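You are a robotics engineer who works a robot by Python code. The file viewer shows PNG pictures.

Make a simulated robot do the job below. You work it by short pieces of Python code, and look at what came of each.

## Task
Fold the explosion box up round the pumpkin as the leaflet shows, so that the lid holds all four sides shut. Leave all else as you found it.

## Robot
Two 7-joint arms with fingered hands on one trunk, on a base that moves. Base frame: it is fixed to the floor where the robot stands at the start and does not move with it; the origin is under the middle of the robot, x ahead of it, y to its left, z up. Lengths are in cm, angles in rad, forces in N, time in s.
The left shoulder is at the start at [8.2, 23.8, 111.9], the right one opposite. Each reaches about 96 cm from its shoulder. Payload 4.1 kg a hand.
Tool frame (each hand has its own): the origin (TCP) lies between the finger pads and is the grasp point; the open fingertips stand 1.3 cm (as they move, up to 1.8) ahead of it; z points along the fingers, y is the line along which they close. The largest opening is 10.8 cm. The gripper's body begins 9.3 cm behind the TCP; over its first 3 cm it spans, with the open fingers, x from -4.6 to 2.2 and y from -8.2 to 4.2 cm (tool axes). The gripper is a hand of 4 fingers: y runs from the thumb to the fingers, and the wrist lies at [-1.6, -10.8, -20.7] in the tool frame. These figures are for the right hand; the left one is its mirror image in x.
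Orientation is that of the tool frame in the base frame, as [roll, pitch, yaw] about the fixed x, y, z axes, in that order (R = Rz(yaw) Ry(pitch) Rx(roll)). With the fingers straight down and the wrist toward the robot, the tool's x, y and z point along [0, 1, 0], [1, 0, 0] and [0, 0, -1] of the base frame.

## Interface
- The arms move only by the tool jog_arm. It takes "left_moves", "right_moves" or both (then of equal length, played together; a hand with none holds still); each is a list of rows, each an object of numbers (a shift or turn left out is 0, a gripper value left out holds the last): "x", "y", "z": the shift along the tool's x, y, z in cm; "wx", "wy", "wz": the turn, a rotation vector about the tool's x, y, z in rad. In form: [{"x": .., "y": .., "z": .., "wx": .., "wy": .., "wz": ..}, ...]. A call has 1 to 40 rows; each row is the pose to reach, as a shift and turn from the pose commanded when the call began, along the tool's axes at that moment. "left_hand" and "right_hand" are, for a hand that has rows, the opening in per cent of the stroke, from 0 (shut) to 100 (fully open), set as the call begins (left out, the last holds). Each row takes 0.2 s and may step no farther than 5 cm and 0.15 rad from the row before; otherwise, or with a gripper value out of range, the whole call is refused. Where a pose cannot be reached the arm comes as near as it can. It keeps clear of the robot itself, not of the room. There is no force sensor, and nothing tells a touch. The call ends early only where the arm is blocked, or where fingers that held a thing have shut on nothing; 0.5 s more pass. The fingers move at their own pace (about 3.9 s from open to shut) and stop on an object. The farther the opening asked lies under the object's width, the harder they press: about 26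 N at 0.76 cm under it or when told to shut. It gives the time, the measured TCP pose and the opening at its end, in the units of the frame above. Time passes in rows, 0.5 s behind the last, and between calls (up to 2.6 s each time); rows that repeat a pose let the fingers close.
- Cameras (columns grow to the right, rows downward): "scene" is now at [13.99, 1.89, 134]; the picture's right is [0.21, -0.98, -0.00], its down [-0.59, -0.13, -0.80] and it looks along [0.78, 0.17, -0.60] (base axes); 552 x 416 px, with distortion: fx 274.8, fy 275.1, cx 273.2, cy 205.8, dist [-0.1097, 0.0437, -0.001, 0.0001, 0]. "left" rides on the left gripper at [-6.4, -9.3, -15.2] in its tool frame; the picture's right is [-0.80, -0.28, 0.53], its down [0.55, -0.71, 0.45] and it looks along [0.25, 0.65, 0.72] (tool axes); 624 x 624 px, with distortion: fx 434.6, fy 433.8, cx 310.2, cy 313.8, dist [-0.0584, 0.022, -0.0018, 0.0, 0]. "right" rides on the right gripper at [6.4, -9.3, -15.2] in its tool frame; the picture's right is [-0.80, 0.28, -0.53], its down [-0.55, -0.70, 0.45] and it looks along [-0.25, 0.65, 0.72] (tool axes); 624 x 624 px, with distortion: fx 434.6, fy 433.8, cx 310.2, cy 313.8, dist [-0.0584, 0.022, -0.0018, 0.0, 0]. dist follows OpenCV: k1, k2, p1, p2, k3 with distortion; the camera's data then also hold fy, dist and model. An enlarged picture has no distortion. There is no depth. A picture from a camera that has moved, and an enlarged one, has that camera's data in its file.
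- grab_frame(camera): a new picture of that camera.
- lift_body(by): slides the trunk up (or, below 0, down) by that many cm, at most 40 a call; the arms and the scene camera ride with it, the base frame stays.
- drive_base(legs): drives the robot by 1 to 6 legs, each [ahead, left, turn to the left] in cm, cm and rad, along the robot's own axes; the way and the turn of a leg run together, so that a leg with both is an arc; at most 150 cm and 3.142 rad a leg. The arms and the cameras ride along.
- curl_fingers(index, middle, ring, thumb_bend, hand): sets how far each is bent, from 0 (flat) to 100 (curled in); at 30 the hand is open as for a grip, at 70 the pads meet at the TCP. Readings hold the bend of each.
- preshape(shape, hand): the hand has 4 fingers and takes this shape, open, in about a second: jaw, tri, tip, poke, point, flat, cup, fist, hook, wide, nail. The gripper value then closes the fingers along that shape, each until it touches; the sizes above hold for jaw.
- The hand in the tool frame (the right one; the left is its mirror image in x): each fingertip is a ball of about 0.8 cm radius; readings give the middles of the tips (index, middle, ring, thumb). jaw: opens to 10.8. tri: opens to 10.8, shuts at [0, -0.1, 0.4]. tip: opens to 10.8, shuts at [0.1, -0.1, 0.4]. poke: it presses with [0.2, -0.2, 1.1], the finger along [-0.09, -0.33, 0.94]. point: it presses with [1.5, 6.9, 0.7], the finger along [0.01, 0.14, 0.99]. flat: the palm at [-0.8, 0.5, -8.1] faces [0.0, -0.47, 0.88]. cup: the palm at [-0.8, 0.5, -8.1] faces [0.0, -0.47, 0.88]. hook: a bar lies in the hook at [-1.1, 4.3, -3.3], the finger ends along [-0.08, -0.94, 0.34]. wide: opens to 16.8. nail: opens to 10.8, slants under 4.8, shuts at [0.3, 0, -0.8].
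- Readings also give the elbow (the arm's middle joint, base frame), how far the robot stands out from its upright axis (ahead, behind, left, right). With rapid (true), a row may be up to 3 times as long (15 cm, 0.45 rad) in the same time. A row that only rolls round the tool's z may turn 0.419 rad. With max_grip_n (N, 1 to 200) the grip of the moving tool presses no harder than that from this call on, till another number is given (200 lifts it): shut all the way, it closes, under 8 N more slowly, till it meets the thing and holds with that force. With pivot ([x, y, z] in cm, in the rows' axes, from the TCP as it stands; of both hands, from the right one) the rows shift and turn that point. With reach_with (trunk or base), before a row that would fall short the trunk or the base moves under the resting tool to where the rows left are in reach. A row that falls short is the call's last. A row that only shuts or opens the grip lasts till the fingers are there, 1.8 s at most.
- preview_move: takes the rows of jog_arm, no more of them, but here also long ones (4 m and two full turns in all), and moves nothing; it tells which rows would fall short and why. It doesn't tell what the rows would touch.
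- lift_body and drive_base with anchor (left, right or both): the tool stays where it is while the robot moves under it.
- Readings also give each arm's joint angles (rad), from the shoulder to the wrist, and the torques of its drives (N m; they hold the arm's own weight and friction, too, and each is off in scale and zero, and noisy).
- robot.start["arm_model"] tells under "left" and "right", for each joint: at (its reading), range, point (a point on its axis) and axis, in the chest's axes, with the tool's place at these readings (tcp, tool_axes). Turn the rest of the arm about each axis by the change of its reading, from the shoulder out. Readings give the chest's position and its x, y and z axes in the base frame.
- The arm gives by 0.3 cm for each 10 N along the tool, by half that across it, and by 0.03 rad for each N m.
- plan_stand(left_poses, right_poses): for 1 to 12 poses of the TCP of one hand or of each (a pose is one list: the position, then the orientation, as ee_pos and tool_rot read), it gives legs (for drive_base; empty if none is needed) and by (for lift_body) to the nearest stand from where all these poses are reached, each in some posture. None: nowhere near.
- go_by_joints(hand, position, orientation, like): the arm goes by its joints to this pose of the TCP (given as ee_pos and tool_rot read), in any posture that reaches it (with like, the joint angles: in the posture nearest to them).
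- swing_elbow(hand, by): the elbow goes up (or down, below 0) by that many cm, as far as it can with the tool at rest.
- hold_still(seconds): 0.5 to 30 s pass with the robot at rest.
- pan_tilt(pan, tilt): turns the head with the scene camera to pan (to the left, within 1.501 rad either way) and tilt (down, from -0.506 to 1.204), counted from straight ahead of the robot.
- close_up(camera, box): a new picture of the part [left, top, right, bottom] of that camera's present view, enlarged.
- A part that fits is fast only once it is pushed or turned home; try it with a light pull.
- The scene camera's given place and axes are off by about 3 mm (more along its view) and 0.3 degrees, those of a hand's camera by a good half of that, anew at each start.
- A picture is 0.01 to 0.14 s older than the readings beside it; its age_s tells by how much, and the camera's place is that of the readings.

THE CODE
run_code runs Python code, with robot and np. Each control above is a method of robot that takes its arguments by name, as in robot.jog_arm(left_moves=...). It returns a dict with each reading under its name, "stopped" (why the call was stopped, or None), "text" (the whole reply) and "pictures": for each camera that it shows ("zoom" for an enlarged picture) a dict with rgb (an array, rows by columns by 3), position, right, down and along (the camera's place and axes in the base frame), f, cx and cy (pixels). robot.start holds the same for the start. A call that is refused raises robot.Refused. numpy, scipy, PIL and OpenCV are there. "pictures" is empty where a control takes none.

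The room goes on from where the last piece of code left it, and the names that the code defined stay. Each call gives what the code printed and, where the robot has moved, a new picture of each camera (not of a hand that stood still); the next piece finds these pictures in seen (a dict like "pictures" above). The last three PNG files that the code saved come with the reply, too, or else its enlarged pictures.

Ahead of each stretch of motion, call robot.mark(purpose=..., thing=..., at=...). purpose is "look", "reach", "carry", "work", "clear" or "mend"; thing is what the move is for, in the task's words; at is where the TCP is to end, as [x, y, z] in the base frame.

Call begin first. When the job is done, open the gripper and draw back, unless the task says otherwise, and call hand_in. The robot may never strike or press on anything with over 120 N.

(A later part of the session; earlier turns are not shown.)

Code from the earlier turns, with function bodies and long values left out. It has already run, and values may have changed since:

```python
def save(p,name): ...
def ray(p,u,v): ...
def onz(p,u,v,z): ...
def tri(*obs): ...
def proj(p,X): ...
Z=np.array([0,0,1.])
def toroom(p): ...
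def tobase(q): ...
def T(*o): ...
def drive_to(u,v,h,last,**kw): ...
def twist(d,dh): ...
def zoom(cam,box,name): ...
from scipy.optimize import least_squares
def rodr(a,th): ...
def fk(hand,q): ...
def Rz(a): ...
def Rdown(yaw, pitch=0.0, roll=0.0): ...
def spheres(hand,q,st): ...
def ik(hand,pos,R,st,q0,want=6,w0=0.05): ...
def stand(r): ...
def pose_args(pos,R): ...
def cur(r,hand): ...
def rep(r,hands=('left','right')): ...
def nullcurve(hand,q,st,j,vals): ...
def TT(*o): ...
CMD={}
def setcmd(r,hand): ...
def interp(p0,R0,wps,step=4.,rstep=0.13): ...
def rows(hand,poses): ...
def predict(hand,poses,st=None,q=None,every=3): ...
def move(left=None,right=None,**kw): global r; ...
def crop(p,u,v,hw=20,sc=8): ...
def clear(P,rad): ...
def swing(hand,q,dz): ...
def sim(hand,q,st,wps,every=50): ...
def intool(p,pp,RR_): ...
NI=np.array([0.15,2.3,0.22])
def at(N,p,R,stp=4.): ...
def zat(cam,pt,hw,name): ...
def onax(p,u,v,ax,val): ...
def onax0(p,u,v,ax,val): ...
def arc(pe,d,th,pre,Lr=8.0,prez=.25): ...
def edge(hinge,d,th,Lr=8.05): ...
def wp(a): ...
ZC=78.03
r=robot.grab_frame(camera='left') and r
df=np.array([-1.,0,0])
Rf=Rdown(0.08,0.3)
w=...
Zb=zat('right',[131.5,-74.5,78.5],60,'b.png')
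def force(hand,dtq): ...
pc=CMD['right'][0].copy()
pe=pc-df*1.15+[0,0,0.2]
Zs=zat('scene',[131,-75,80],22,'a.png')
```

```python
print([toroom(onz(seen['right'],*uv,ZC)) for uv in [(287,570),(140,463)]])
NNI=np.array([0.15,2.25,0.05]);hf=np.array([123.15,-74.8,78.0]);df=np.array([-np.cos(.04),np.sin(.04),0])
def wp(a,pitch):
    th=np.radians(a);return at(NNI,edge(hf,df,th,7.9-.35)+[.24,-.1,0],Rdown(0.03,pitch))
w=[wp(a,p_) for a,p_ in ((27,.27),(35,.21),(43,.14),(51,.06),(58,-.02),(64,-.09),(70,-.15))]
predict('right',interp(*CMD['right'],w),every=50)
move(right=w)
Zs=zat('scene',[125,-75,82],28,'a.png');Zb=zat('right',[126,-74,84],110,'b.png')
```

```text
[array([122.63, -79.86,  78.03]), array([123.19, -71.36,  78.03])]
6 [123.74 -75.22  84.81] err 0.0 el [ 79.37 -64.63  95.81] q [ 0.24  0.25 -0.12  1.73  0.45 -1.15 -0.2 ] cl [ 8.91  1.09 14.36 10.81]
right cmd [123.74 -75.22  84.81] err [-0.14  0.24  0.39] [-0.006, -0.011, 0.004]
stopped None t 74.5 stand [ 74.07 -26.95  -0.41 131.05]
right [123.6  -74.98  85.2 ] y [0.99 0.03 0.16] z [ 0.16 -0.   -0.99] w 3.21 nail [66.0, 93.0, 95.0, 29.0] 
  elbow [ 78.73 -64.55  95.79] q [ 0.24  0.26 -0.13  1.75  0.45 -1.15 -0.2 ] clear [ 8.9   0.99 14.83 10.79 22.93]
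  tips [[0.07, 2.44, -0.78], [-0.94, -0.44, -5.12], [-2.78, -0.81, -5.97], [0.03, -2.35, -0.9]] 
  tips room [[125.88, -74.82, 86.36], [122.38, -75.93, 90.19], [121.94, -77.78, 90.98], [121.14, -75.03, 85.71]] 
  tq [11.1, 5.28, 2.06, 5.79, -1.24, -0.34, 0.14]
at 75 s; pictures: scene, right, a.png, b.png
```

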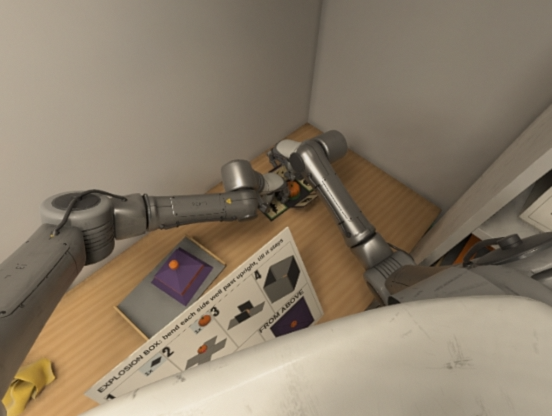

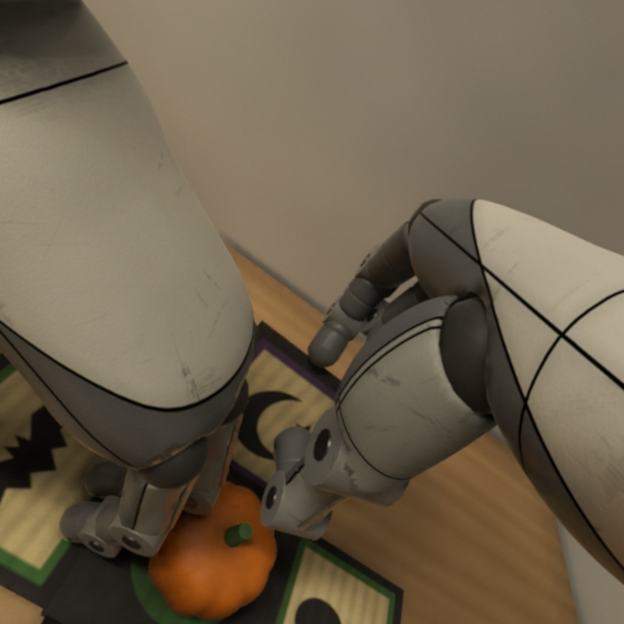

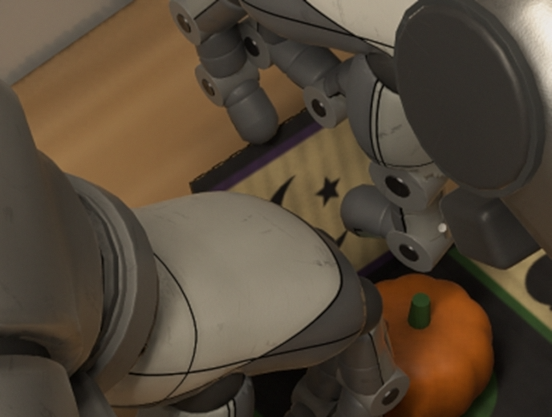

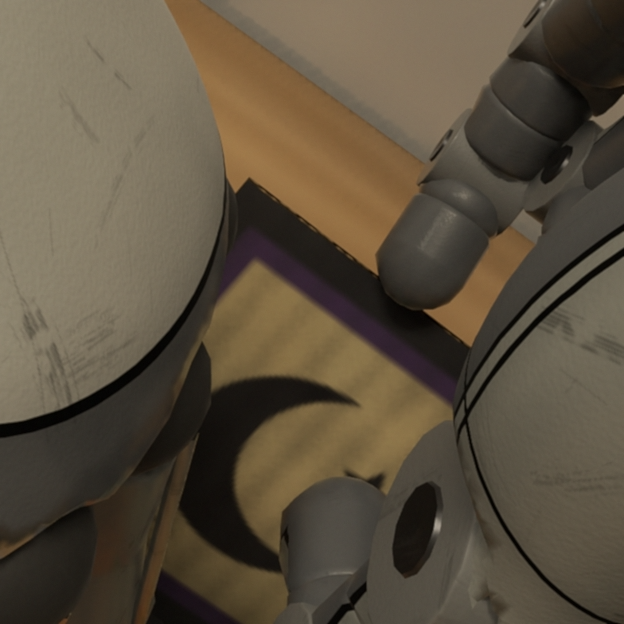

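```python
print(T((Zs,190,181),(Zb,250,177)))
Rl=Rdown(-1.6,.05)
move(left=[([118.5,-67.3,80.2],Rl,2),([119.3,-64.5,80.2],Rl),([119.3,-64.5,79.4],Rl),([119.3,-64.5,78.75],Rl)])
hf=np.array([123.05,-74.8,78.0]);df=np.array([-np.cos(.06),np.sin(.06),0])
def wp(a,pitch,yaw):
    th=np.radians(a);return at(NNI,edge(hf,df,th,7.9-.25)+[.24,-.1,0],Rdown(yaw,pitch))
w=[wp(a,p_,y_) for a,p_,y_ in ((77,-.18,-.03),(84,-.2,-.08),(91,-.22,-.12),(98,-.24,-.16),(105,-.25,-.19),(112,-.25,-.22))]
predict('right',interp(*CMD['right'],w),every=2)
print([ (p+R@np.array([0,-2.35,.2]),p+R@np.array([0,-4.8,-.4])) for p,R,_ in w])
```

```text
(array([125.68, -71.54,  85.94]), [0.01, 0.01])
left cmd [119.3  -64.5   78.75] err [ 0.16 -0.22  0.56] [-0.01, -0.003, 0.008]
stopped None t 75.9 stand [ 74.46 -27.12  -0.41 131.01]
left [119.46 -64.72  79.31] y [-0.02 -1.   -0.04] z [ 0.    0.04 -1.  ] w 3.95 tri [58.0, 57.0, 95.0, 56.0] 
  elbow [122.65 -23.54 114.61] q [ 1.13  0.22 -1.7   1.36  0.82 -0.55  0.57] clear [ 9.35 35.92  8.83  7.38 38.44]
  tips [[-0.88, 2.5, 0.32], [0.98, 2.6, 0.31], [2.75, -0.86, -5.99], [0.13, -2.9, 0.35]] 
  tips room [[118.53, -67.19, 78.89], [120.38, -67.32, 78.9], [122.2, -64.15, 85.34], [119.65, -61.81, 79.08]] 
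  tq [15.44, 2.27, 6.78, 2.78, -0.39, -0.79, -0.22]
1 [121.87 -74.92  85.21] err 0.0 el [ 77.11 -61.99  94.49] q [ 0.16  0.2  -0.11  1.82  0.33 -1.11 -0.12] cl [ 7.09  3.51 16.86  9.49]
3 [120.03 -74.63  85.09] err 0.0 el [ 75.15 -59.4   93.62] q [ 0.09  0.15 -0.09  1.88  0.24 -1.07 -0.08] cl [ 5.5   5.91 19.14  8.62]
5 [118.26 -74.4   84.58] err 0.0 el [ 73.71 -57.34  93.14] q [ 0.04  0.11 -0.09  1.92  0.17 -1.05 -0.06] cl [ 4.42  7.57 21.04  8.14]
[(array([120.51, -75.02,  84.48]), array([117.99, -74.94,  84.63])), (array([119.61, -74.74,  84.55]), array([117.1 , -74.54,  84.65])), (array([118.71, -74.51,  84.5 ]), array([116.21, -74.21,  84.55])), (array([117.83, -74.28,  84.34]), array([115.34, -73.88,  84.34])), (array([116.94, -74.09,  84.11]), array([114.47, -73.62,  84.08])), (array([116.08, -73.91,  83.81]), array([113.62, -73.36,  83.78]))]
at 76 s; pictures: scene, right, left
```

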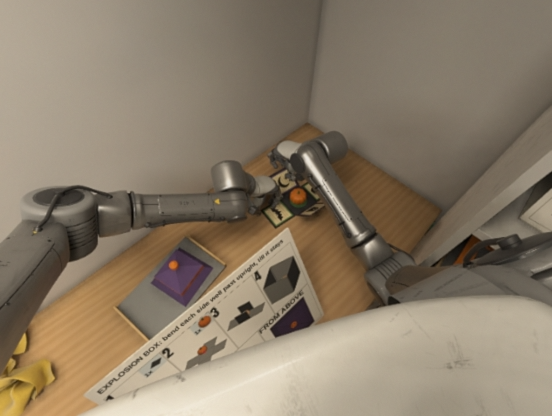

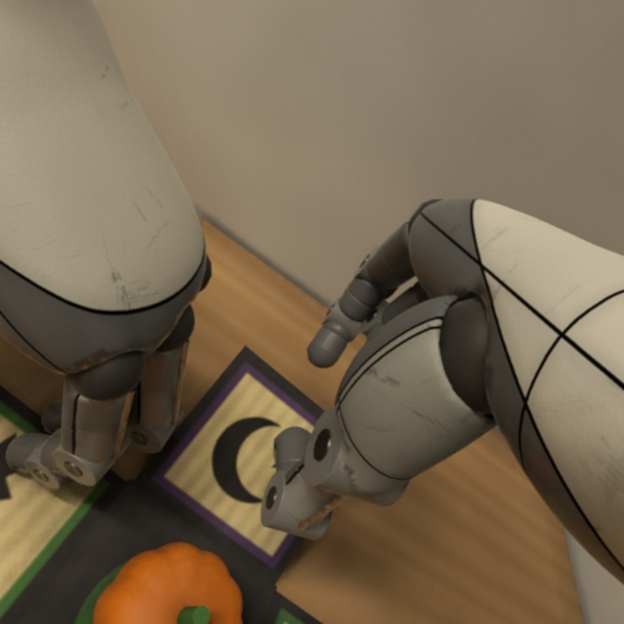

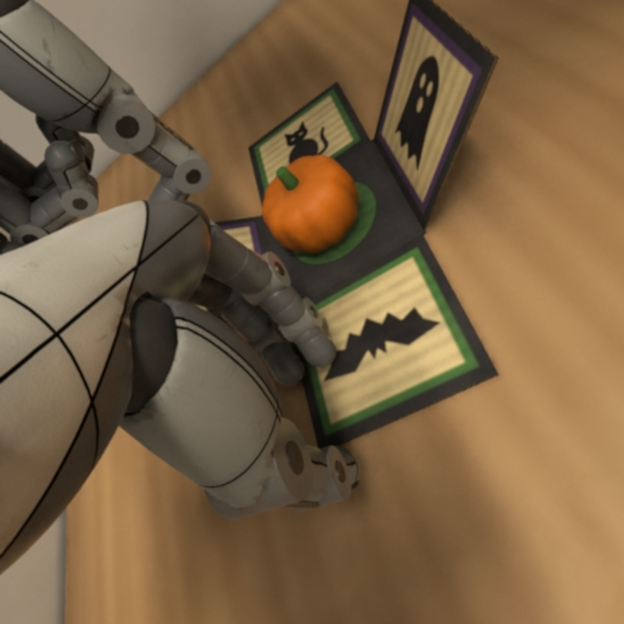

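```python
Zs=zat('scene',[115,-75.5,80],45,'a.png');Za=zoom('left',[210,0,530,320],'b.png')
L=seen['left'];Rp=seen['right']
for uv in [(498,374),(319,451),(424,234),(337,82),(248,147)]: print('l',toroom(onz(L,*uv,ZC)))
for uv in [(130,481),(276,587)]: print('r',toroom(onz(Rp,*uv,ZC)))
print('stem',T((L,283,174),(Rp,201,617)))
```

```text
l [112.87 -62.2   78.03]
l [120.97 -63.37  78.03]
l [111.74 -70.03  78.03]
l [109.66 -86.38  78.03]
l [117.72 -87.57  78.03]
r [119.91 -71.15  78.03]
r [118.81 -79.55  78.03]
stem (array([115.52, -74.89,  82.44]), [0.06, 0.06])
at 76 s; pictures: a.png, b.png
```

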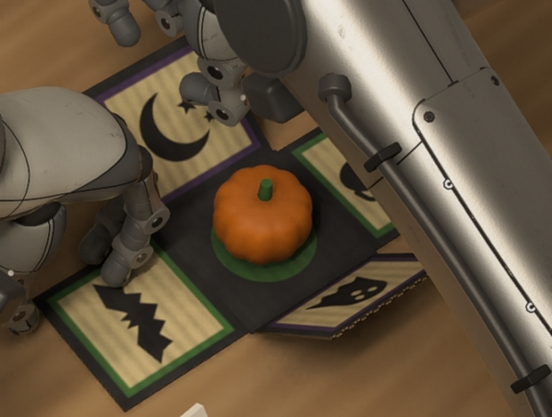

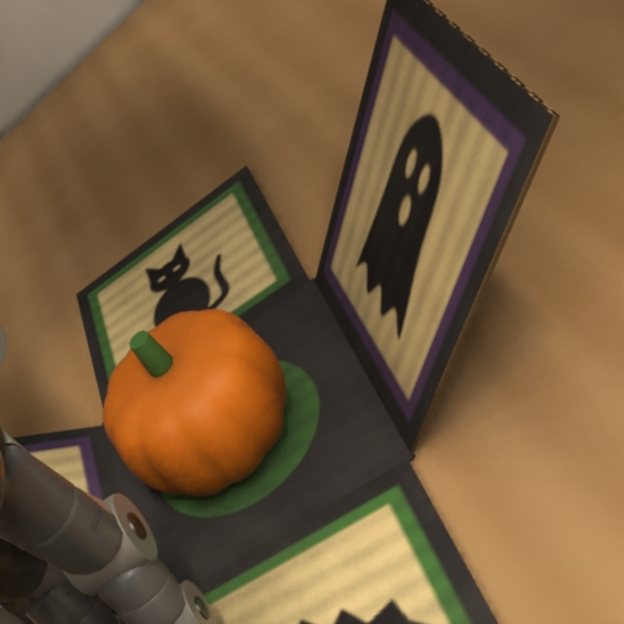

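```python
HB=4.2;LF=7.98;WF=4.08
SD=dict(far=0,left=np.pi/2,near=np.pi,right=-np.pi/2)
def fpt(B,side,ang,s,l=LF):
    # B=(cu,cv,yaw); s=+1 is the corner counter-clockwise seen from above
    a=B[2]+SD[side];o=np.array([np.cos(a),np.sin(a),0]);t=np.array([-np.sin(a),np.cos(a),0]);th=np.radians(ang)
    return np.array([B[0],B[1],78.0])+o*(HB+l*np.cos(th))+Z*l*np.sin(th)+t*s*WF
def fang(B,side,s,*obs):
    f=lambda a:np.concatenate([proj(p,tobase(fpt(B,side,a[0],s)))[0]-[u,v] for p,u,v in obs])
    res=[least_squares(f,[a0]) for a0 in (20,60,100)];b=min(res,key=lambda x:x.cost);return round(b.x[0],1),b.fun.round(1)
B=(115.3,-74.85,-0.135)
print('far',fang(B,'far',1,(Rp,246,346)),'near',fang(B,'near',-1,(Za,558,116),(Zs,334,338)))
print('stem',T((Za,140,340),(Zs,265,183)),'pump',T((Za,195,403),(Zs,263,215)))
```

```text
far (np.float64(31.0), array([0.4, 0.5])) near (np.float64(49.4), array([ 0.3,  2.5, -4.9,  1.2]))
stem (array([115.53, -74.84,  82.67]), [0.0, 0.0]) pump (array([115.51, -74.98,  79.82]), [0.03, 0.03])
at 76 s; pictures: none, as the robot has not moved
```

```python
def odir(B,side):
    a=B[2]+SD[side];return np.array([np.cos(a),np.sin(a),0])
def rel(B,side,d,z,t=0):
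    o=odir(B,side);return np.array([B[0],B[1],z])+o*d+np.array([-o[1],o[0],0])*t
def ballpos(B,side,a,rho=7.0,off=.9,t=0):
    th=np.radians(a);return rel(B,side,HB+rho*np.cos(th)+off*np.sin(th),78+rho*np.sin(th)-off*np.cos(th),t)
BI=np.array([.12,2.3,-.79]);BT=np.array([0,-2.4,-.88]);bias=np.array([.2,-.15,0])
Rl=Rdown(-1.7,.035);Rf=Rdown(-0.1,.15)
wl=[([119.3,-64.6,80.2],Rl,2),([116.45,-65.35,80.2],Rl),([116.45,-65.35,79.4],Rl),([116.45,-65.35,78.6],Rl,.5)]
wr=[at(BI,rel(B,'far',12.6,85)+bias,Rf),at(BI,rel(B,'far',12.6,80.7)+bias,Rf,2.2),at(BI,rel(B,'far',11.2,80.7)+bias,Rf)]+[at(BI,ballpos(B,'far',a)+bias,Rf) for a in (36,47,58,69,80,91,102,111,118,122,124)]
predict('left',interp(*CMD['left'],wl),every=50);predict('right',interp(*CMD['right'],wr),every=4)
robot.mark(purpose='work',thing='far side of the box',at=list(tobase(wr[-1][0])))
move(left=wl,right=wr,left_hand=25)
Zs=zat('scene',[115,-75.5,81],35,'a.png');Za=zat('left',[115,-74,82],140,'b.png')
```

```text
4 [116.45 -65.35  78.6 ] err 0.01 el [121.95 -24.92 114.78] q [ 1.14  0.18 -1.75  1.35  0.88 -0.5   0.49] cl [ 7.76 34.12  9.55  6.11]
3 [125.59 -76.58  82.41] err 0.01 el [ 86.47 -65.85  98.54] q [ 0.43  0.23 -0.17  1.47  0.33 -1.35 -0.03] cl [ 8.07  4.02  9.76 10.13]
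7 [122.65 -76.18  82.07] err 0.01 el [ 83.72 -65.43  97.28] q [ 0.36  0.24 -0.17  1.58  0.33 -1.38 -0.03] cl [ 8.48  2.42 12.69  9.77]
11 [118.04 -75.55  84.58] err 0.01 el [ 80.01 -65.19  96.1 ] q [ 0.26  0.26 -0.14  1.78  0.33 -1.49 -0.02] cl [ 8.84  0.73 17.3  11.1 ]
15 [114.35 -75.05  83.98] err 0.01 el [ 76.56 -64.39  95.15] q [ 0.17  0.27 -0.14  1.88  0.33 -1.5  -0.03] cl [ 8.74  1.11 20.99 10.15]
16 [114.13 -75.02  83.87] err 0.01 el [ 76.34 -64.33  95.1 ] q [ 0.17  0.27 -0.13  1.89  0.33 -1.5  -0.03] cl [ 8.73  1.17 21.21 10.1 ]
left cmd [116.45 -65.35  78.6 ] err [ 0.09 -0.25  0.81] [-0.027, -0.008, -0.009]
right cmd [114.13 -75.02  83.87] err [0.25 0.08 0.3 ] [-0.007, -0.014, -0.001]
stopped None t 79.8 stand [ 74.33 -26.91  -0.41 131.06]
left [116.54 -65.6   79.41] y [-0.14 -0.99 -0.01] z [ 0.01  0.01 -1.  ] w 2.7 tri [60.0, 60.0, 95.0, 60.0] 
  elbow [122.04 -24.38 114.8 ] q [ 1.14  0.2  -1.72  1.38  0.84 -0.5   0.49] clear [ 7.68 34.21  9.39  7.33 37.79]
  tips [[-0.89, 2.08, 0.39], [0.83, 2.06, 0.41], [2.68, -0.79, -5.9], [0.16, -2.23, 0.3]] 
  tips room [[115.37, -67.54, 78.99], [117.08, -67.76, 78.99], [119.23, -65.24, 85.35], [117.0, -63.42, 79.13]] 
  tq [14.73, 3.77, 6.23, -0.3, -0.3, -1.34, 0.1]
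right [114.38 -74.94  84.17] y [ 0.99 -0.1  -0.14] z [-0.14  0.01 -0.99] w 3.65 nail [59.0, 93.0, 95.0, 30.0] 
  elbow [ 76.33 -63.79  95.11] q [ 0.17  0.26 -0.13  1.9   0.32 -1.5  -0.03] clear [ 8.39  1.57 21.2  10.1  24.29]
  tips [[0.02, 2.97, -0.71], [-1.04, -0.43, -5.12], [-2.78, -0.81, -5.97], [0.03, -2.35, -0.9]] 
  tips room [[117.41, -75.22, 84.47], [114.55, -75.97, 89.31], [114.11, -77.67, 90.21], [112.19, -74.68, 85.38]] 
  tq [5.59, 4.42, 0.8, 5.93, -0.29, -2.8, 0.1]
at 80 s; pictures: scene, right, left, a.png, b.png
```

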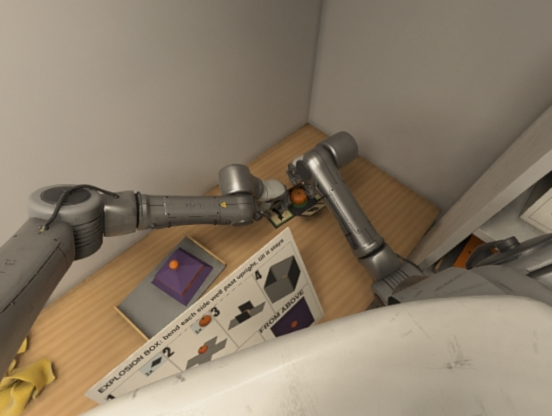

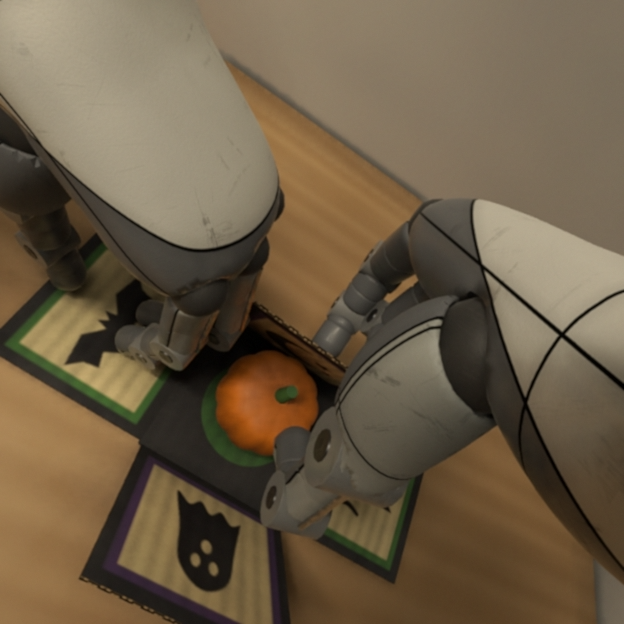

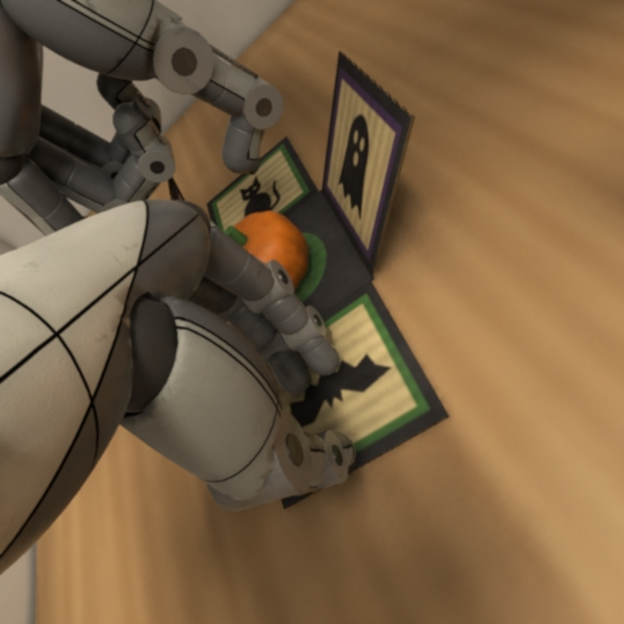

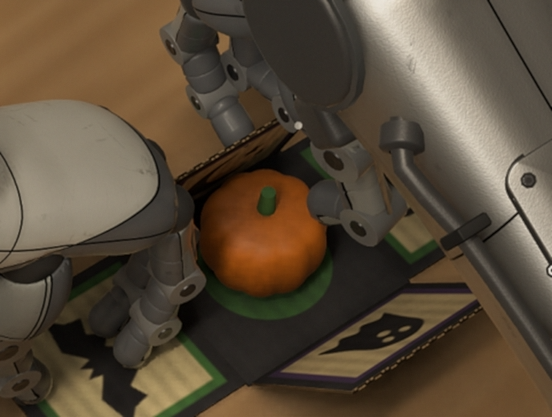

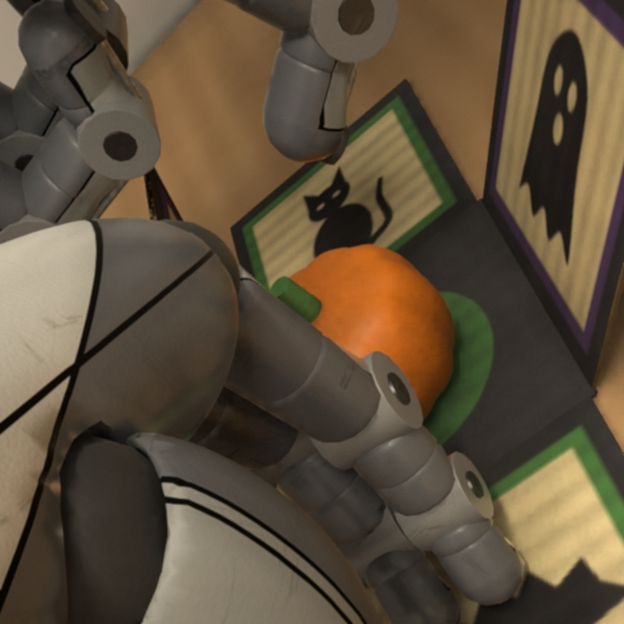

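```python
def fitB(B0,obs):
    f=lambda b:np.concatenate([proj(p,tobase(fpt(b,sd,0,s_,l)+[0,0,.03]))[0]-[u,v] for p,u,v,sd,s_,l in obs])
    s=least_squares(f,B0);print('B',s.x.round(3).tolist(),s.fun.round(1));return tuple(s.x)
L=seen['left'];Rp=seen['right']
B=fitB(B,[(L,449,417,'left',1,LF),(L,284,509,'left',-1,LF),(L,286,137,'right',-1,LF),(Rp,394,582,'right',-1,LF),(Rp,141,442,'left',1,0)])
print(fang(B,'far',1,(Rp,255,302)))
Zb=zoom('right',[180,260,340,420],'b.png')
print('stem',T((Rp,294,392),(Zs,268,192)),'pump',T((Rp,267,403),(Zs,263,234)))
print('left idx PIP',T((Rp,168,357),(L,282,277)),'hinge left plane',rel(B,'left',4.08,83))
print(force('right',np.array(r['right_joint torques'])-[13.5,4.5,1.8,10.3,-.55,1.2,.15]))
```

```text
B [114.989, -74.865, -0.13] [-0.2 -1.   0.2  0.6 -0.5  0.1 -1.7  0.4  0.6 -0.5]
(np.float64(110.0), array([0.4, 0.2]))
stem (array([115.72, -75.35,  81.85]), [0.01, 0.01]) pump (array([115.4 , -74.98,  79.64]), [0.01, 0.01])
left idx PIP (array([114.1 , -69.09,  82.99]), [0.06, 0.06]) hinge left plane [115.52 -70.82  83.  ]
[-15.17   3.92  -5.06]
at 80 s; pictures: b.png
```

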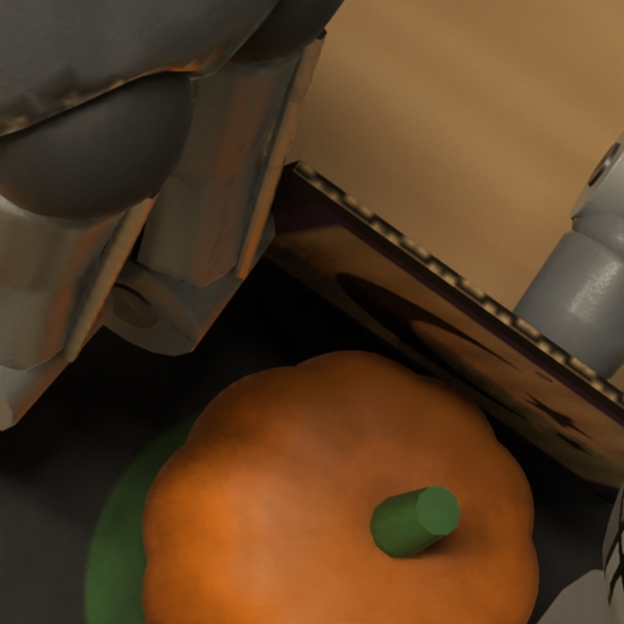

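```python
robot.mark(purpose='clear',thing='far side of the box',at=list(tobase([121,-76,84])))
move(right=[at(BI,ballpos(B,'far',a)+bias,Rf) for a in (112,102,90,78,66)])
Zs=zat('scene',[116,-75.5,81],35,'a.png')
```

```text
right cmd [120.6  -75.92  83.59] err [-0.26  0.11 -0.08] [-0.004, 0.003, 0.0]
stopped None t 81.3 stand [ 74.46 -26.96  -0.41 130.99]
right [120.34 -75.8   83.51] y [ 0.98 -0.1  -0.15] z [-0.15  0.01 -0.99] w 3.2 nail [66.0, 93.0, 95.0, 28.0] 
  elbow [ 81.66 -65.13  96.87] q [ 0.31  0.25 -0.15  1.7   0.33 -1.45 -0.02] clear [ 8.51  1.61 14.9  11.66 23.35]
  tips [[0.14, 2.45, -0.87], [-0.87, -0.37, -5.12], [-2.78, -0.81, -5.97], [0.03, -2.35, -0.9]] 
  tips room [[122.9, -75.92, 84.0], [120.67, -76.69, 88.63], [120.17, -78.56, 89.54], [118.17, -75.55, 84.76]] 
  tq [16.85, 3.56, 1.26, 10.45, -0.84, 1.08, 0.25]
at 81 s; pictures: scene, right, left, a.png
```

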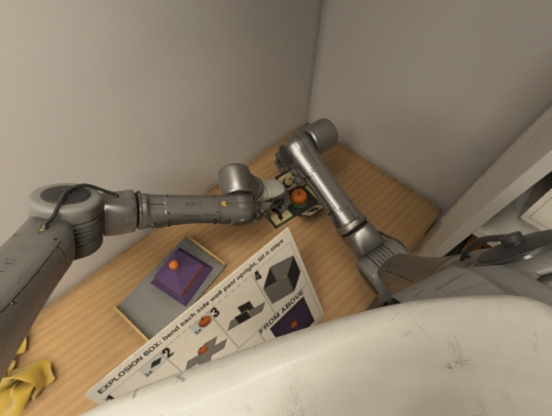

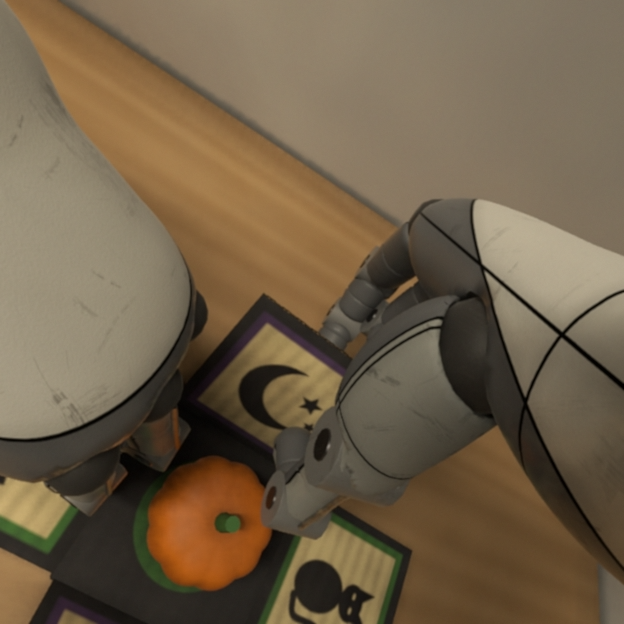

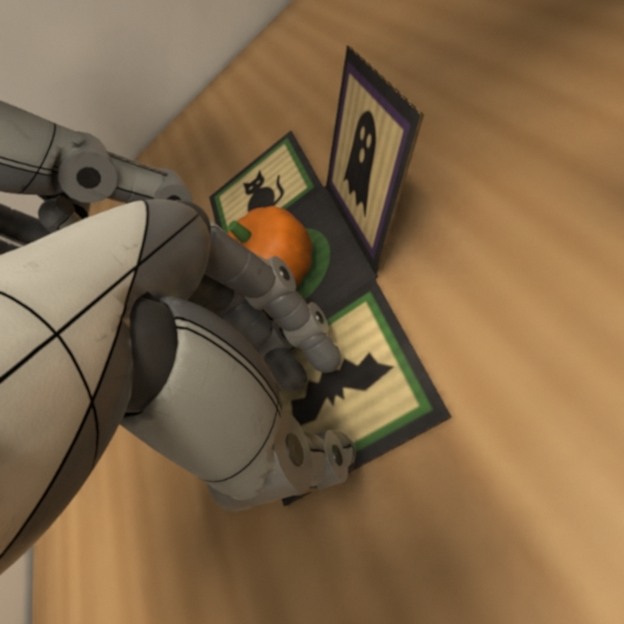

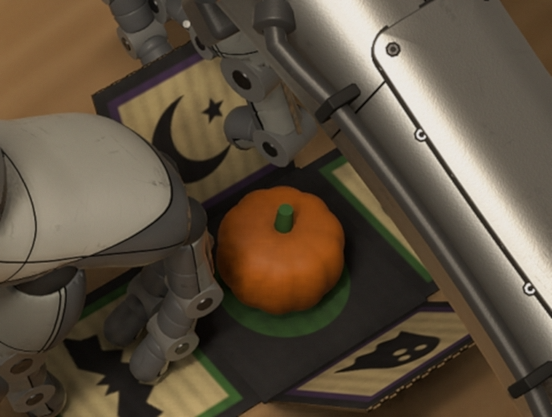

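```python
L=seen['left'];Rp=seen['right']
B=fitB(B,[(L,452,418,'left',1,LF),(L,285,507,'left',-1,LF),(L,290,130,'right',-1,LF),(Rp,412,551,'right',1,LF),(Rp,52,578,'left',1,0)])
print(fang(B,'far',1,(Rp,264,293),(Zs,92,93)),T((Rp,264,293),(Zs,92,93)),fang(B,'near',-1,(L,423,114)),fang(B,'near',1,(L,347,46)))
Zb=zoom('right',[250,280,370,400],'b.png')
print('stem',T((Rp,234,523),(Zs,286,210),(L,233,227)),'pump',T((Rp,209,523),(Zs,280,250)))
Zc=zat('scene',[122.5,-75.5,84.5],12,'c.png')
```

```text
B [114.862, -74.795, -0.144] [ 0.7 -1.5  1.3 -1.9  2.6  1.2 -1.3  0.2  0.5 -3.5]
(np.float64(62.2), array([-2. , -0.2, -2.6,  3.7])) (array([123.14, -71.9 ,  85.4 ]), [0.01, 0.01]) (np.float64(50.3), array([0. , 2.4])) (np.float64(51.0), array([-0. ,  0.5]))
stem (array([115.22, -74.88,  82.65]), [0.02, 0.03, 0.03]) pump (array([115.01, -74.63,  80.39]), [0.01, 0.01])
at 81 s; pictures: b.png, c.png
```

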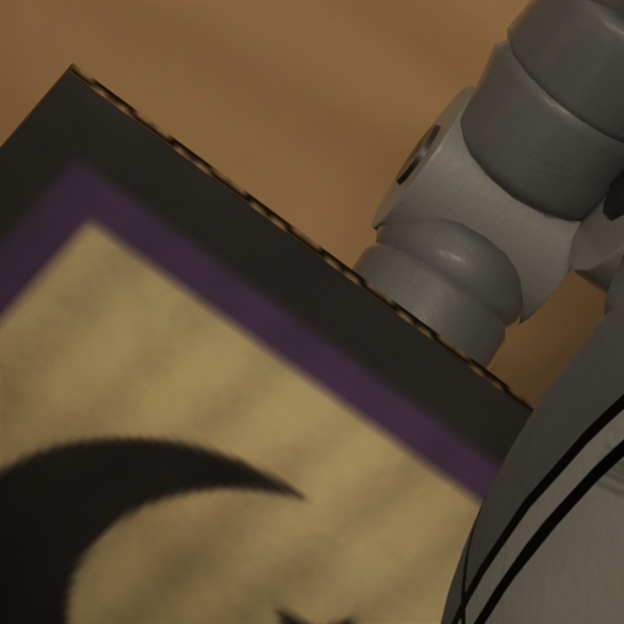

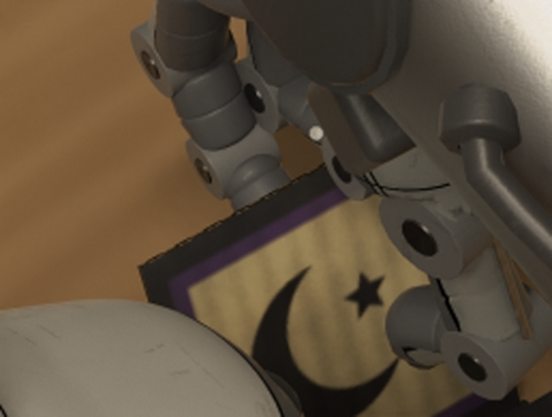

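```python
robot.mark(purpose='mend',thing='far side of the box, bent farther',at=list(tobase([114,-75,84])))
Rl=Rdown(-1.7,.07);pl=rel(B,'left',11.3,80.2)
move(left=[([116.5,-65.5,80.2],Rl,2),(pl,Rl),(pl-Z*.8,Rl),(pl-Z*1.5,Rl)])
move(right=[at(BI,ballpos(B,'far',a)+bias,Rf) for a in (76,88,100,109,115,119,122)])
Zs=zat('scene',[115,-75.5,81],25,'a.png');Zb=zoom('right',[180,270,350,440],'b.png')
print(force('right',np.array(r['right_joint torques'])-[13.5,4.5,1.8,10.3,-.55,1.2,.15]))
```

```text
left cmd [116.49 -63.61  78.7 ] err [ 0.13 -0.3   0.73] [-0.017, 0.004, -0.002]
stopped None t 82.6 stand [ 74.42 -27.15  -0.41 130.94]
left [116.61 -63.91  79.43] y [-0.13 -0.99 -0.05] z [ 0.    0.05 -1.  ] w 2.61 tri [63.0, 61.0, 95.0, 60.0] 
  elbow [122.95 -23.38 115.6 ] q [ 1.16  0.23 -1.75  1.43  0.86 -0.53  0.52] clear [ 7.57 34.78  8.45  7.34 38.99]
  tips [[-0.93, 1.84, 0.43], [0.9, 1.94, 0.34], [2.7, -0.78, -6.02], [0.16, -2.23, 0.3]] 
  tips room [[115.45, -65.59, 78.91], [117.25, -65.93, 78.99], [119.36, -63.81, 85.48], [117.06, -61.71, 79.25]] 
  tq [15.14, 3.41, 6.27, 1.92, -0.27, -1.09, -0.32]
right cmd [113.91 -75.01  83.98] err [-0.09  0.04 -0.07] [-0.004, -0.001, 0.0]
stopped None t 84.6 stand [ 74.37 -26.96  -0.41 131.02]
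right [113.82 -74.96  83.91] y [ 0.98 -0.1  -0.15] z [-0.15  0.01 -0.99] w 3.18 nail [65.0, 93.0, 95.0, 29.0] 
  elbow [ 75.79 -64.17  95.06] q [ 0.16  0.27 -0.14  1.9   0.33 -1.51 -0.03] clear [ 8.6   1.34 21.61 10.07 24.19]
  tips [[0.14, 2.45, -0.87], [-0.87, -0.37, -5.12], [-2.78, -0.81, -5.97], [0.03, -2.35, -0.9]] 
  tips room [[116.38, -75.08, 84.41], [114.13, -75.85, 89.03], [113.63, -77.71, 89.95], [111.65, -74.71, 85.15]] 
  tq [13.41, 3.85, 1.84, 9.8, -0.61, 0.83, 0.25]
[-1.3   0.28 -0.17]
at 85 s; pictures: scene, right, left, a.png, b.png
```

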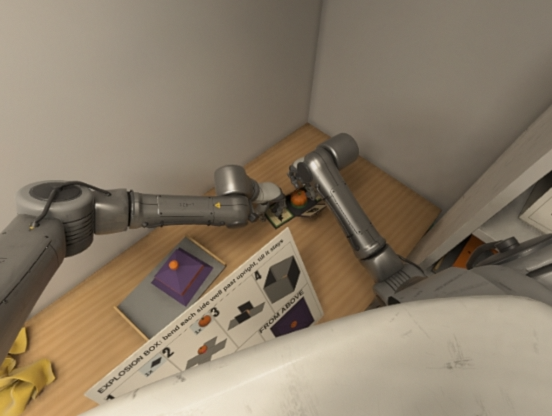

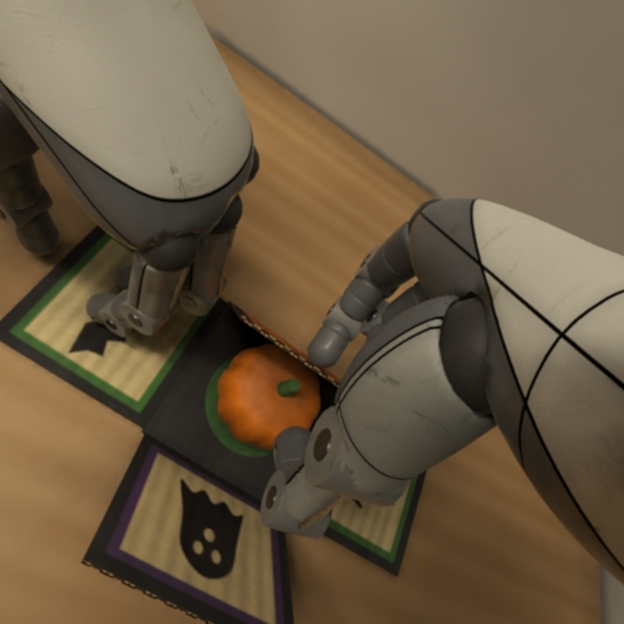

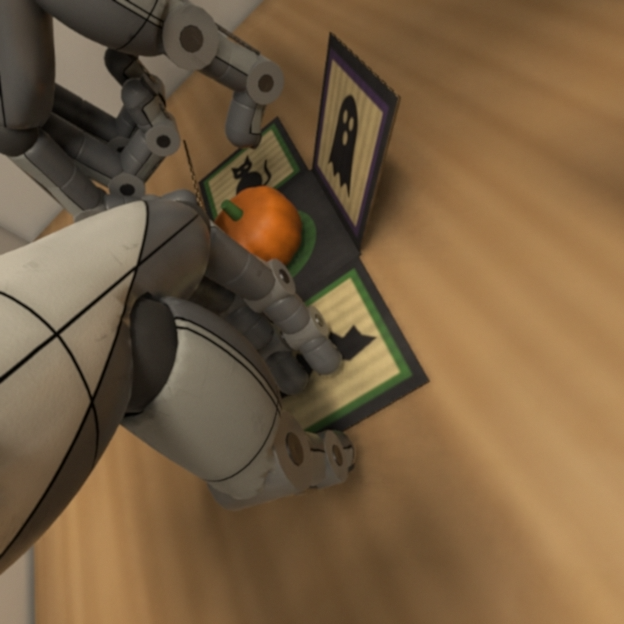

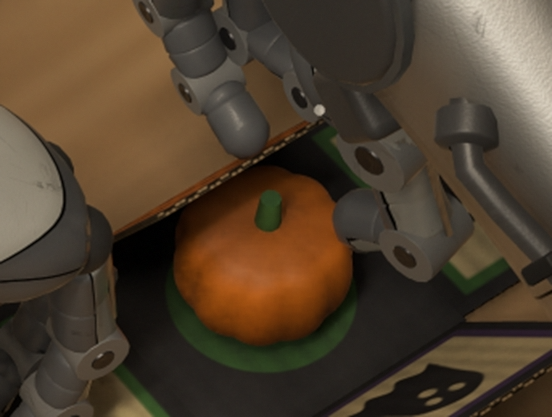

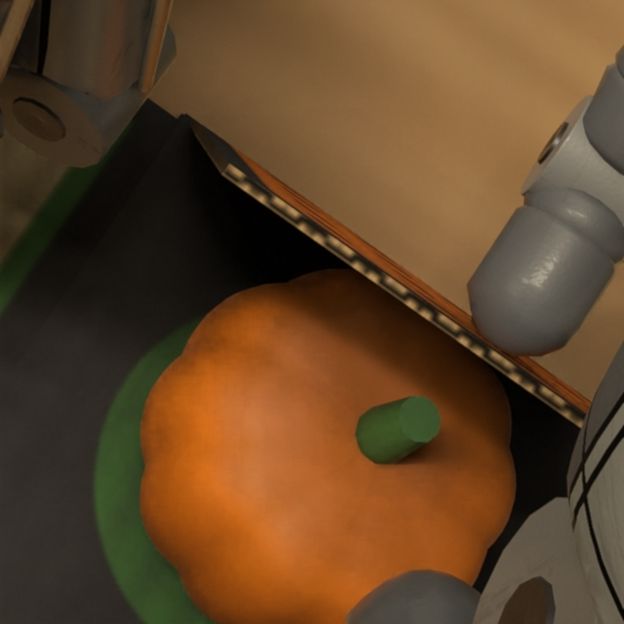

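```python
L=seen['left'];Rp=seen['right']
B=fitB(B,[(L,430,380,'left',1,LF),(L,277,117,'right',-1,LF),(Rp,397,576,'right',-1,LF),(Rp,143,429,'left',1,0),(L,361,255,'left',1,0)])
print(fang(B,'far',1,(Zb,226,170)),fang(B,'far',-1,(L,185,141)))
print('stem',T((Zb,421,419),(L,227,206),(Zs,271,199)),'pump',T((Rp,268,397),(L,259,228)))
```

```text
B [114.754, -74.6, -0.138] [ 0.7 -0.6  0.9 -1.8 -2.7 -1.5  0.4 -0.3 -2.3 -1.1]
(np.float64(119.5), array([-7.8, -5.6])) (np.float64(120.4), array([-0.7, -3.4]))
stem (array([115.  , -74.86,  82.35]), [0.02, 0.08, 0.05]) pump (array([114.66, -74.57,  80.06]), [0.07, 0.07])
at 85 s; pictures: none, as the robot has not moved
```

```python
robot.mark(purpose='work',thing='far side of the box',at=list(tobase([113.2,-74.9,83.5])))
move(right=[at(BI,ballpos(B,'far',a,6.8)+bias,Rf) for a in (125,128)])
print(force('right',np.array(r['right_joint torques'])-[13.2,4.5,1.8,10.3,-.55,1.2,.15]))
Zb=zoom('right',[180,270,350,440],'b.png');Za=zoom('left',[150,100,350,300],'a.png')
```

```text
right cmd [113.28 -74.73  83.48] err [-0.04  0.13 -0.09] [-0.004, 0.001, 0.0]
stopped None t 85.5 stand [ 74.37 -26.94  -0.41 131.02]
right [113.23 -74.6   83.39] y [ 0.98 -0.1  -0.15] z [-0.15  0.01 -0.99] w 2.97 nail [65.0, 93.0, 95.0, 29.0] 
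  elbow [ 75.   -64.03  94.63] q [ 0.14  0.27 -0.14  1.92  0.33 -1.5  -0.03] clear [ 8.38  1.69 22.25  9.87 24.46]
  tips [[0.11, 2.42, -0.73], [-0.87, -0.37, -5.12], [-2.78, -0.81, -5.97], [0.03, -2.35, -0.9]] 
  tips room [[115.73, -74.74, 83.75], [113.55, -75.49, 88.51], [113.05, -77.35, 89.43], [111.06, -74.35, 84.63]] 
  tq [13.04, 4.2, 2.27, 9.28, -0.7, 0.9, 0.12]
[-0.63 -0.76 -1.47]
at 85 s; pictures: scene, right, b.png, a.png
```

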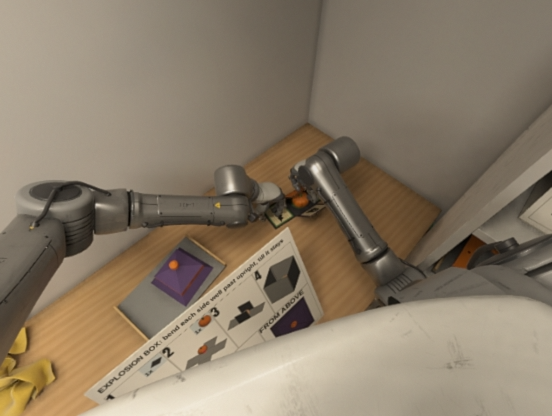

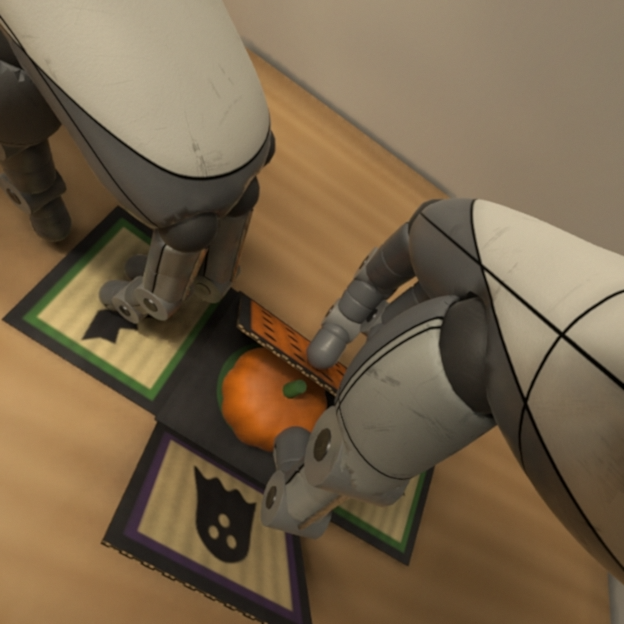

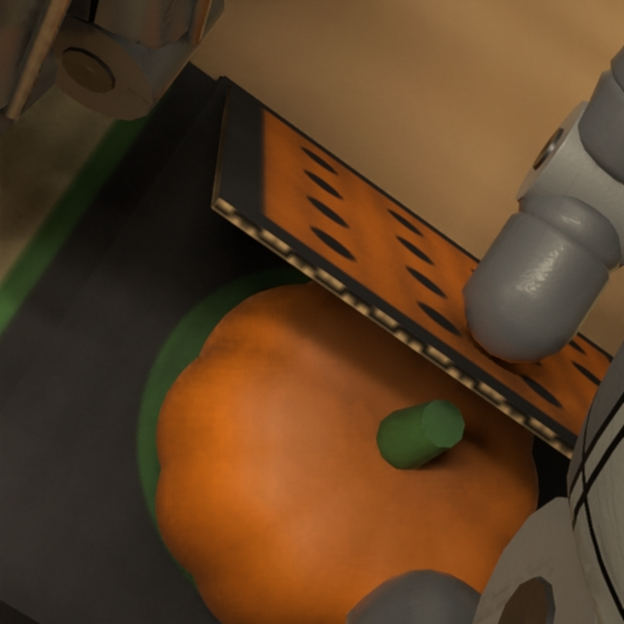

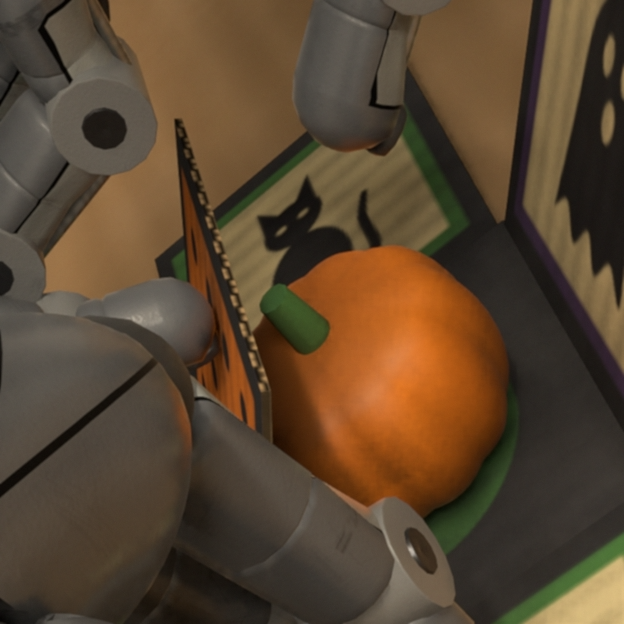

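```python
print(fang(B,'far',1,(Zb,214,202)),fang(B,'far',-1,(Za,178,119)),'stem',T((Zb,444,424),(Za,275,299)))
r=robot.hold_still(seconds=4)
robot.mark(purpose='clear',thing='far side of the box',at=list(tobase([121,-76,84])))
move(right=[at(BI,ballpos(B,'far',a)+bias,Rf) for a in (120,108,95,82,70,62)])
Zb=zoom('right',[200,260,400,460],'b.png');Zs=zat('scene',[118,-75.5,82],28,'a.png')
```

```text
(np.float64(127.4), array([-12.4,  -9.3])) (np.float64(128.9), array([-0.4, -7.5])) stem (array([114.21, -74.81,  82.47]), [0.1, 0.1])
right cmd [120.76 -75.77  83.32] err [-0.05  0.07 -0.02] [-0.002, -0.0, -0.002]
stopped None t 91.0 stand [ 74.34 -26.92  -0.41 130.99]
right [120.71 -75.7   83.3 ] y [ 0.98 -0.1  -0.15] z [-0.15  0.01 -0.99] w 3.1 nail [66.0, 93.0, 95.0, 29.0] 
  elbow [ 81.95 -64.78  96.5 ] q [ 0.32  0.24 -0.15  1.69  0.32 -1.44 -0.02] clear [ 8.4   1.8  14.79 11.6  23.36]
  tips [[0.09, 2.39, -0.68], [-0.87, -0.37, -5.12], [-2.78, -0.81, -5.97], [0.03, -2.35, -0.9]] 
  tips room [[123.17, -75.86, 83.62], [121.02, -76.59, 88.42], [120.52, -78.46, 89.33], [118.54, -75.44, 84.54]] 
  tq [17.21, 3.89, 1.19, 9.44, -0.77, 1.12, 0.32]
at 91 s; pictures: scene, right, b.png, a.png
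```

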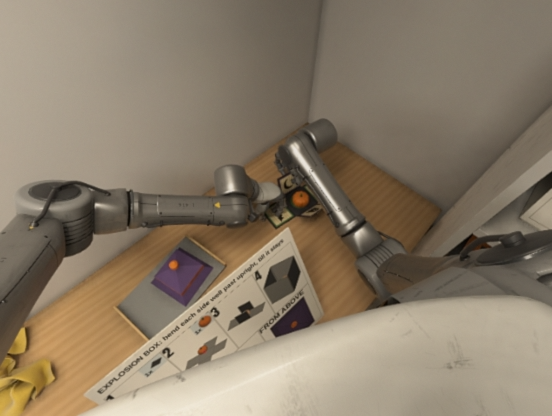

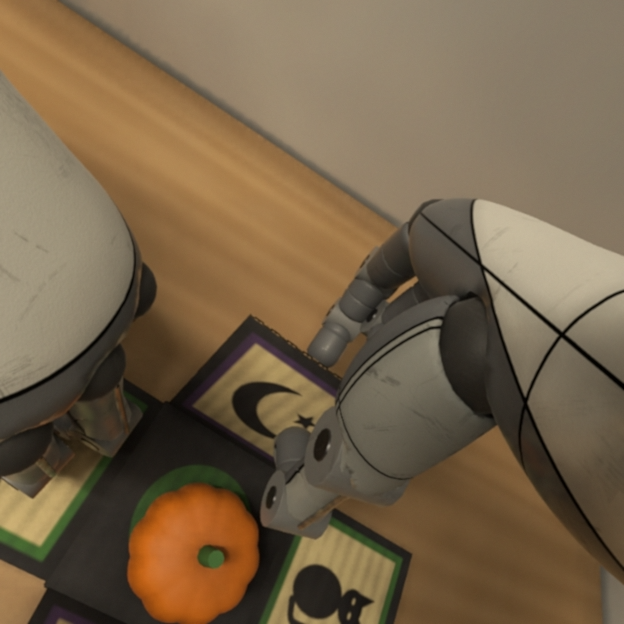

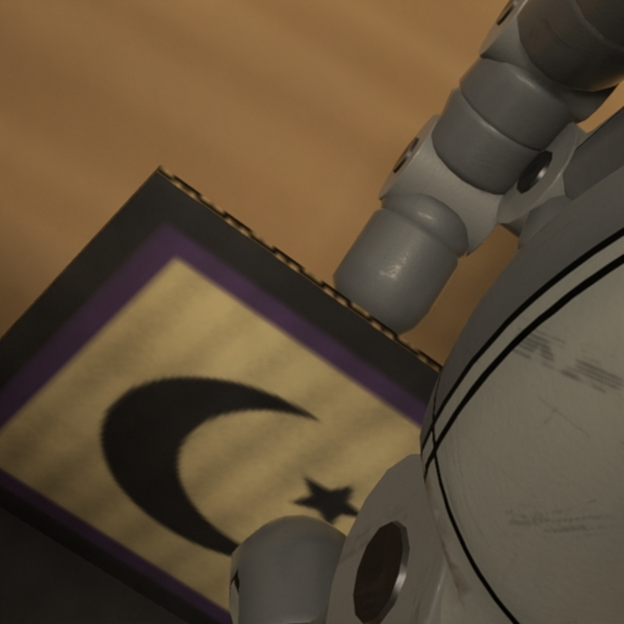

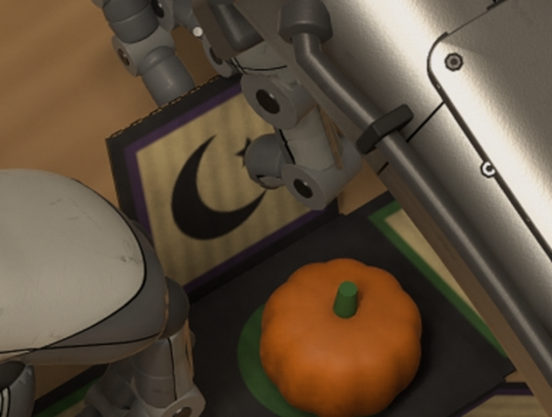

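```python
Rp=seen['right'];L=robot.grab_frame(camera='left')['pictures']['left'];save(L,'a.png')
B=fitB(B,[(L,430,380,'left',1,LF),(L,277,117,'right',-1,LF),(Rp,412,554,'right',1,LF),(Rp,46,584,'left',1,0),(Rp,162,402,'left',-1,0)])
print(fang(B,'far',1,(Zb,159,167),(Zs,106,139)),T((Zb,159,167),(Zs,106,139)))
def inbox(p): return Rz(-B[2])@(np.array(p)-[B[0],B[1],78])
print(inbox(T((Zb,159,167),(Zs,106,139))[0]),'stem',inbox(toroom(onz(Rp,216,558,82.6))),inbox(toroom(onz(Zs,347,288,82.6))))
```

```text
B [114.798, -74.594, -0.136] [ 1.  -0.5  0.7 -0.9 -2.8 -1.1  0.7 -2.3  1.   2.8]
(np.float64(71.4), array([-6.7, -2.3, -5.5,  2.8])) (array([121.84, -71.48,  85.88]), [0.03, 0.03])
[6.56 4.04 7.88] stem [-0.72 -0.04  4.6 ] [-0.59 -0.15  4.6 ]
at 91 s; pictures: a.png
```

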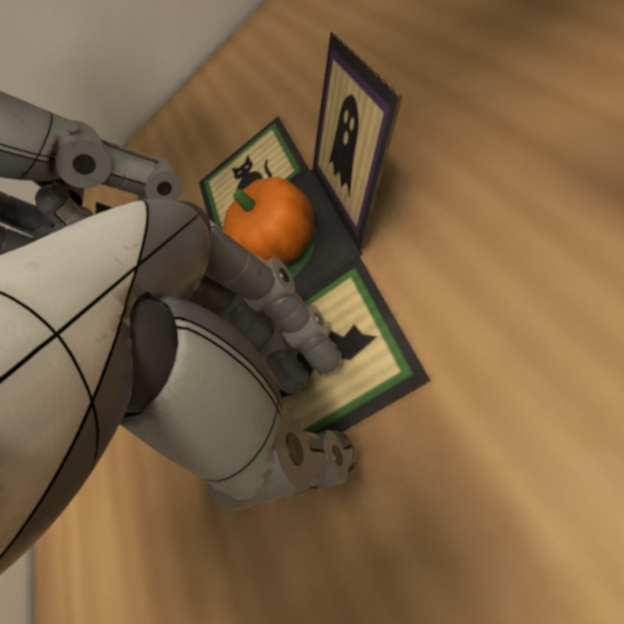

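```python
HB=4.03;LF=8.15
def fpt(B,side,ang,s,l=None):
    l=LF if l is None or l>7 else l
    if l==0: return rel(B,side,4.15,78.0,4.15*s)
    th=np.radians(ang);return rel(B,side,HB+l*np.cos(th),78.0+(.05 if ang>5 else 0)+l*np.sin(th),s*WF)
def ballpos(B,side,a,rho=7.0,off=1.0,t=0):
    th=np.radians(a);return rel(B,side,HB+rho*np.cos(th)+off*np.sin(th),78.05+rho*np.sin(th)-off*np.cos(th),t)
bias=np.array([0,-.1,0.05])
robot.mark(purpose='work',thing='far side of the box',at=list(tobase([112,-74.6,82.8])))
move(right=[at(BI,ballpos(B,'far',a,6.9)+bias,Rf) for a in (76,92,108,122,129,132,135,138,141)])
print(force('right',np.array(r['right_joint torques'])-[12.6,4.5,1.8,10.3,-.55,1.2,.15]))
Zb=zoom('right',[180,270,370,460],'b.png');Za=zoom('left',[150,100,350,300],'a.png')
```

```text
right cmd [111.71 -74.48  82.78] err [0.18 0.01 0.42] [-0.007, -0.014, -0.001]
stopped None t 93.3 stand [ 74.29 -26.91  -0.41 130.97]
right [111.89 -74.47  83.2 ] y [ 0.99 -0.1  -0.14] z [-0.14  0.01 -0.99] w 3.43 nail [63.0, 93.0, 95.0, 29.0] 
  elbow [ 73.66 -63.25  94.32] q [ 0.1   0.27 -0.13  1.95  0.32 -1.49 -0.04] clear [ 8.26  2.2  23.8   9.5  24.67]
  tips [[0.12, 2.75, -0.74], [-1.03, -0.42, -5.02], [-2.78, -0.81, -5.97], [0.03, -2.35, -0.9]] 
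  tips room [[114.71, -74.63, 83.56], [112.05, -75.49, 88.24], [111.62, -77.2, 89.24], [109.7, -74.21, 84.41]] 
  tq [2.42, 3.36, 0.02, 3.4, 0.11, -2.4, -0.03]
[-10.5    2.96 -13.74]
at 93 s; pictures: scene, right, b.png, a.png
```

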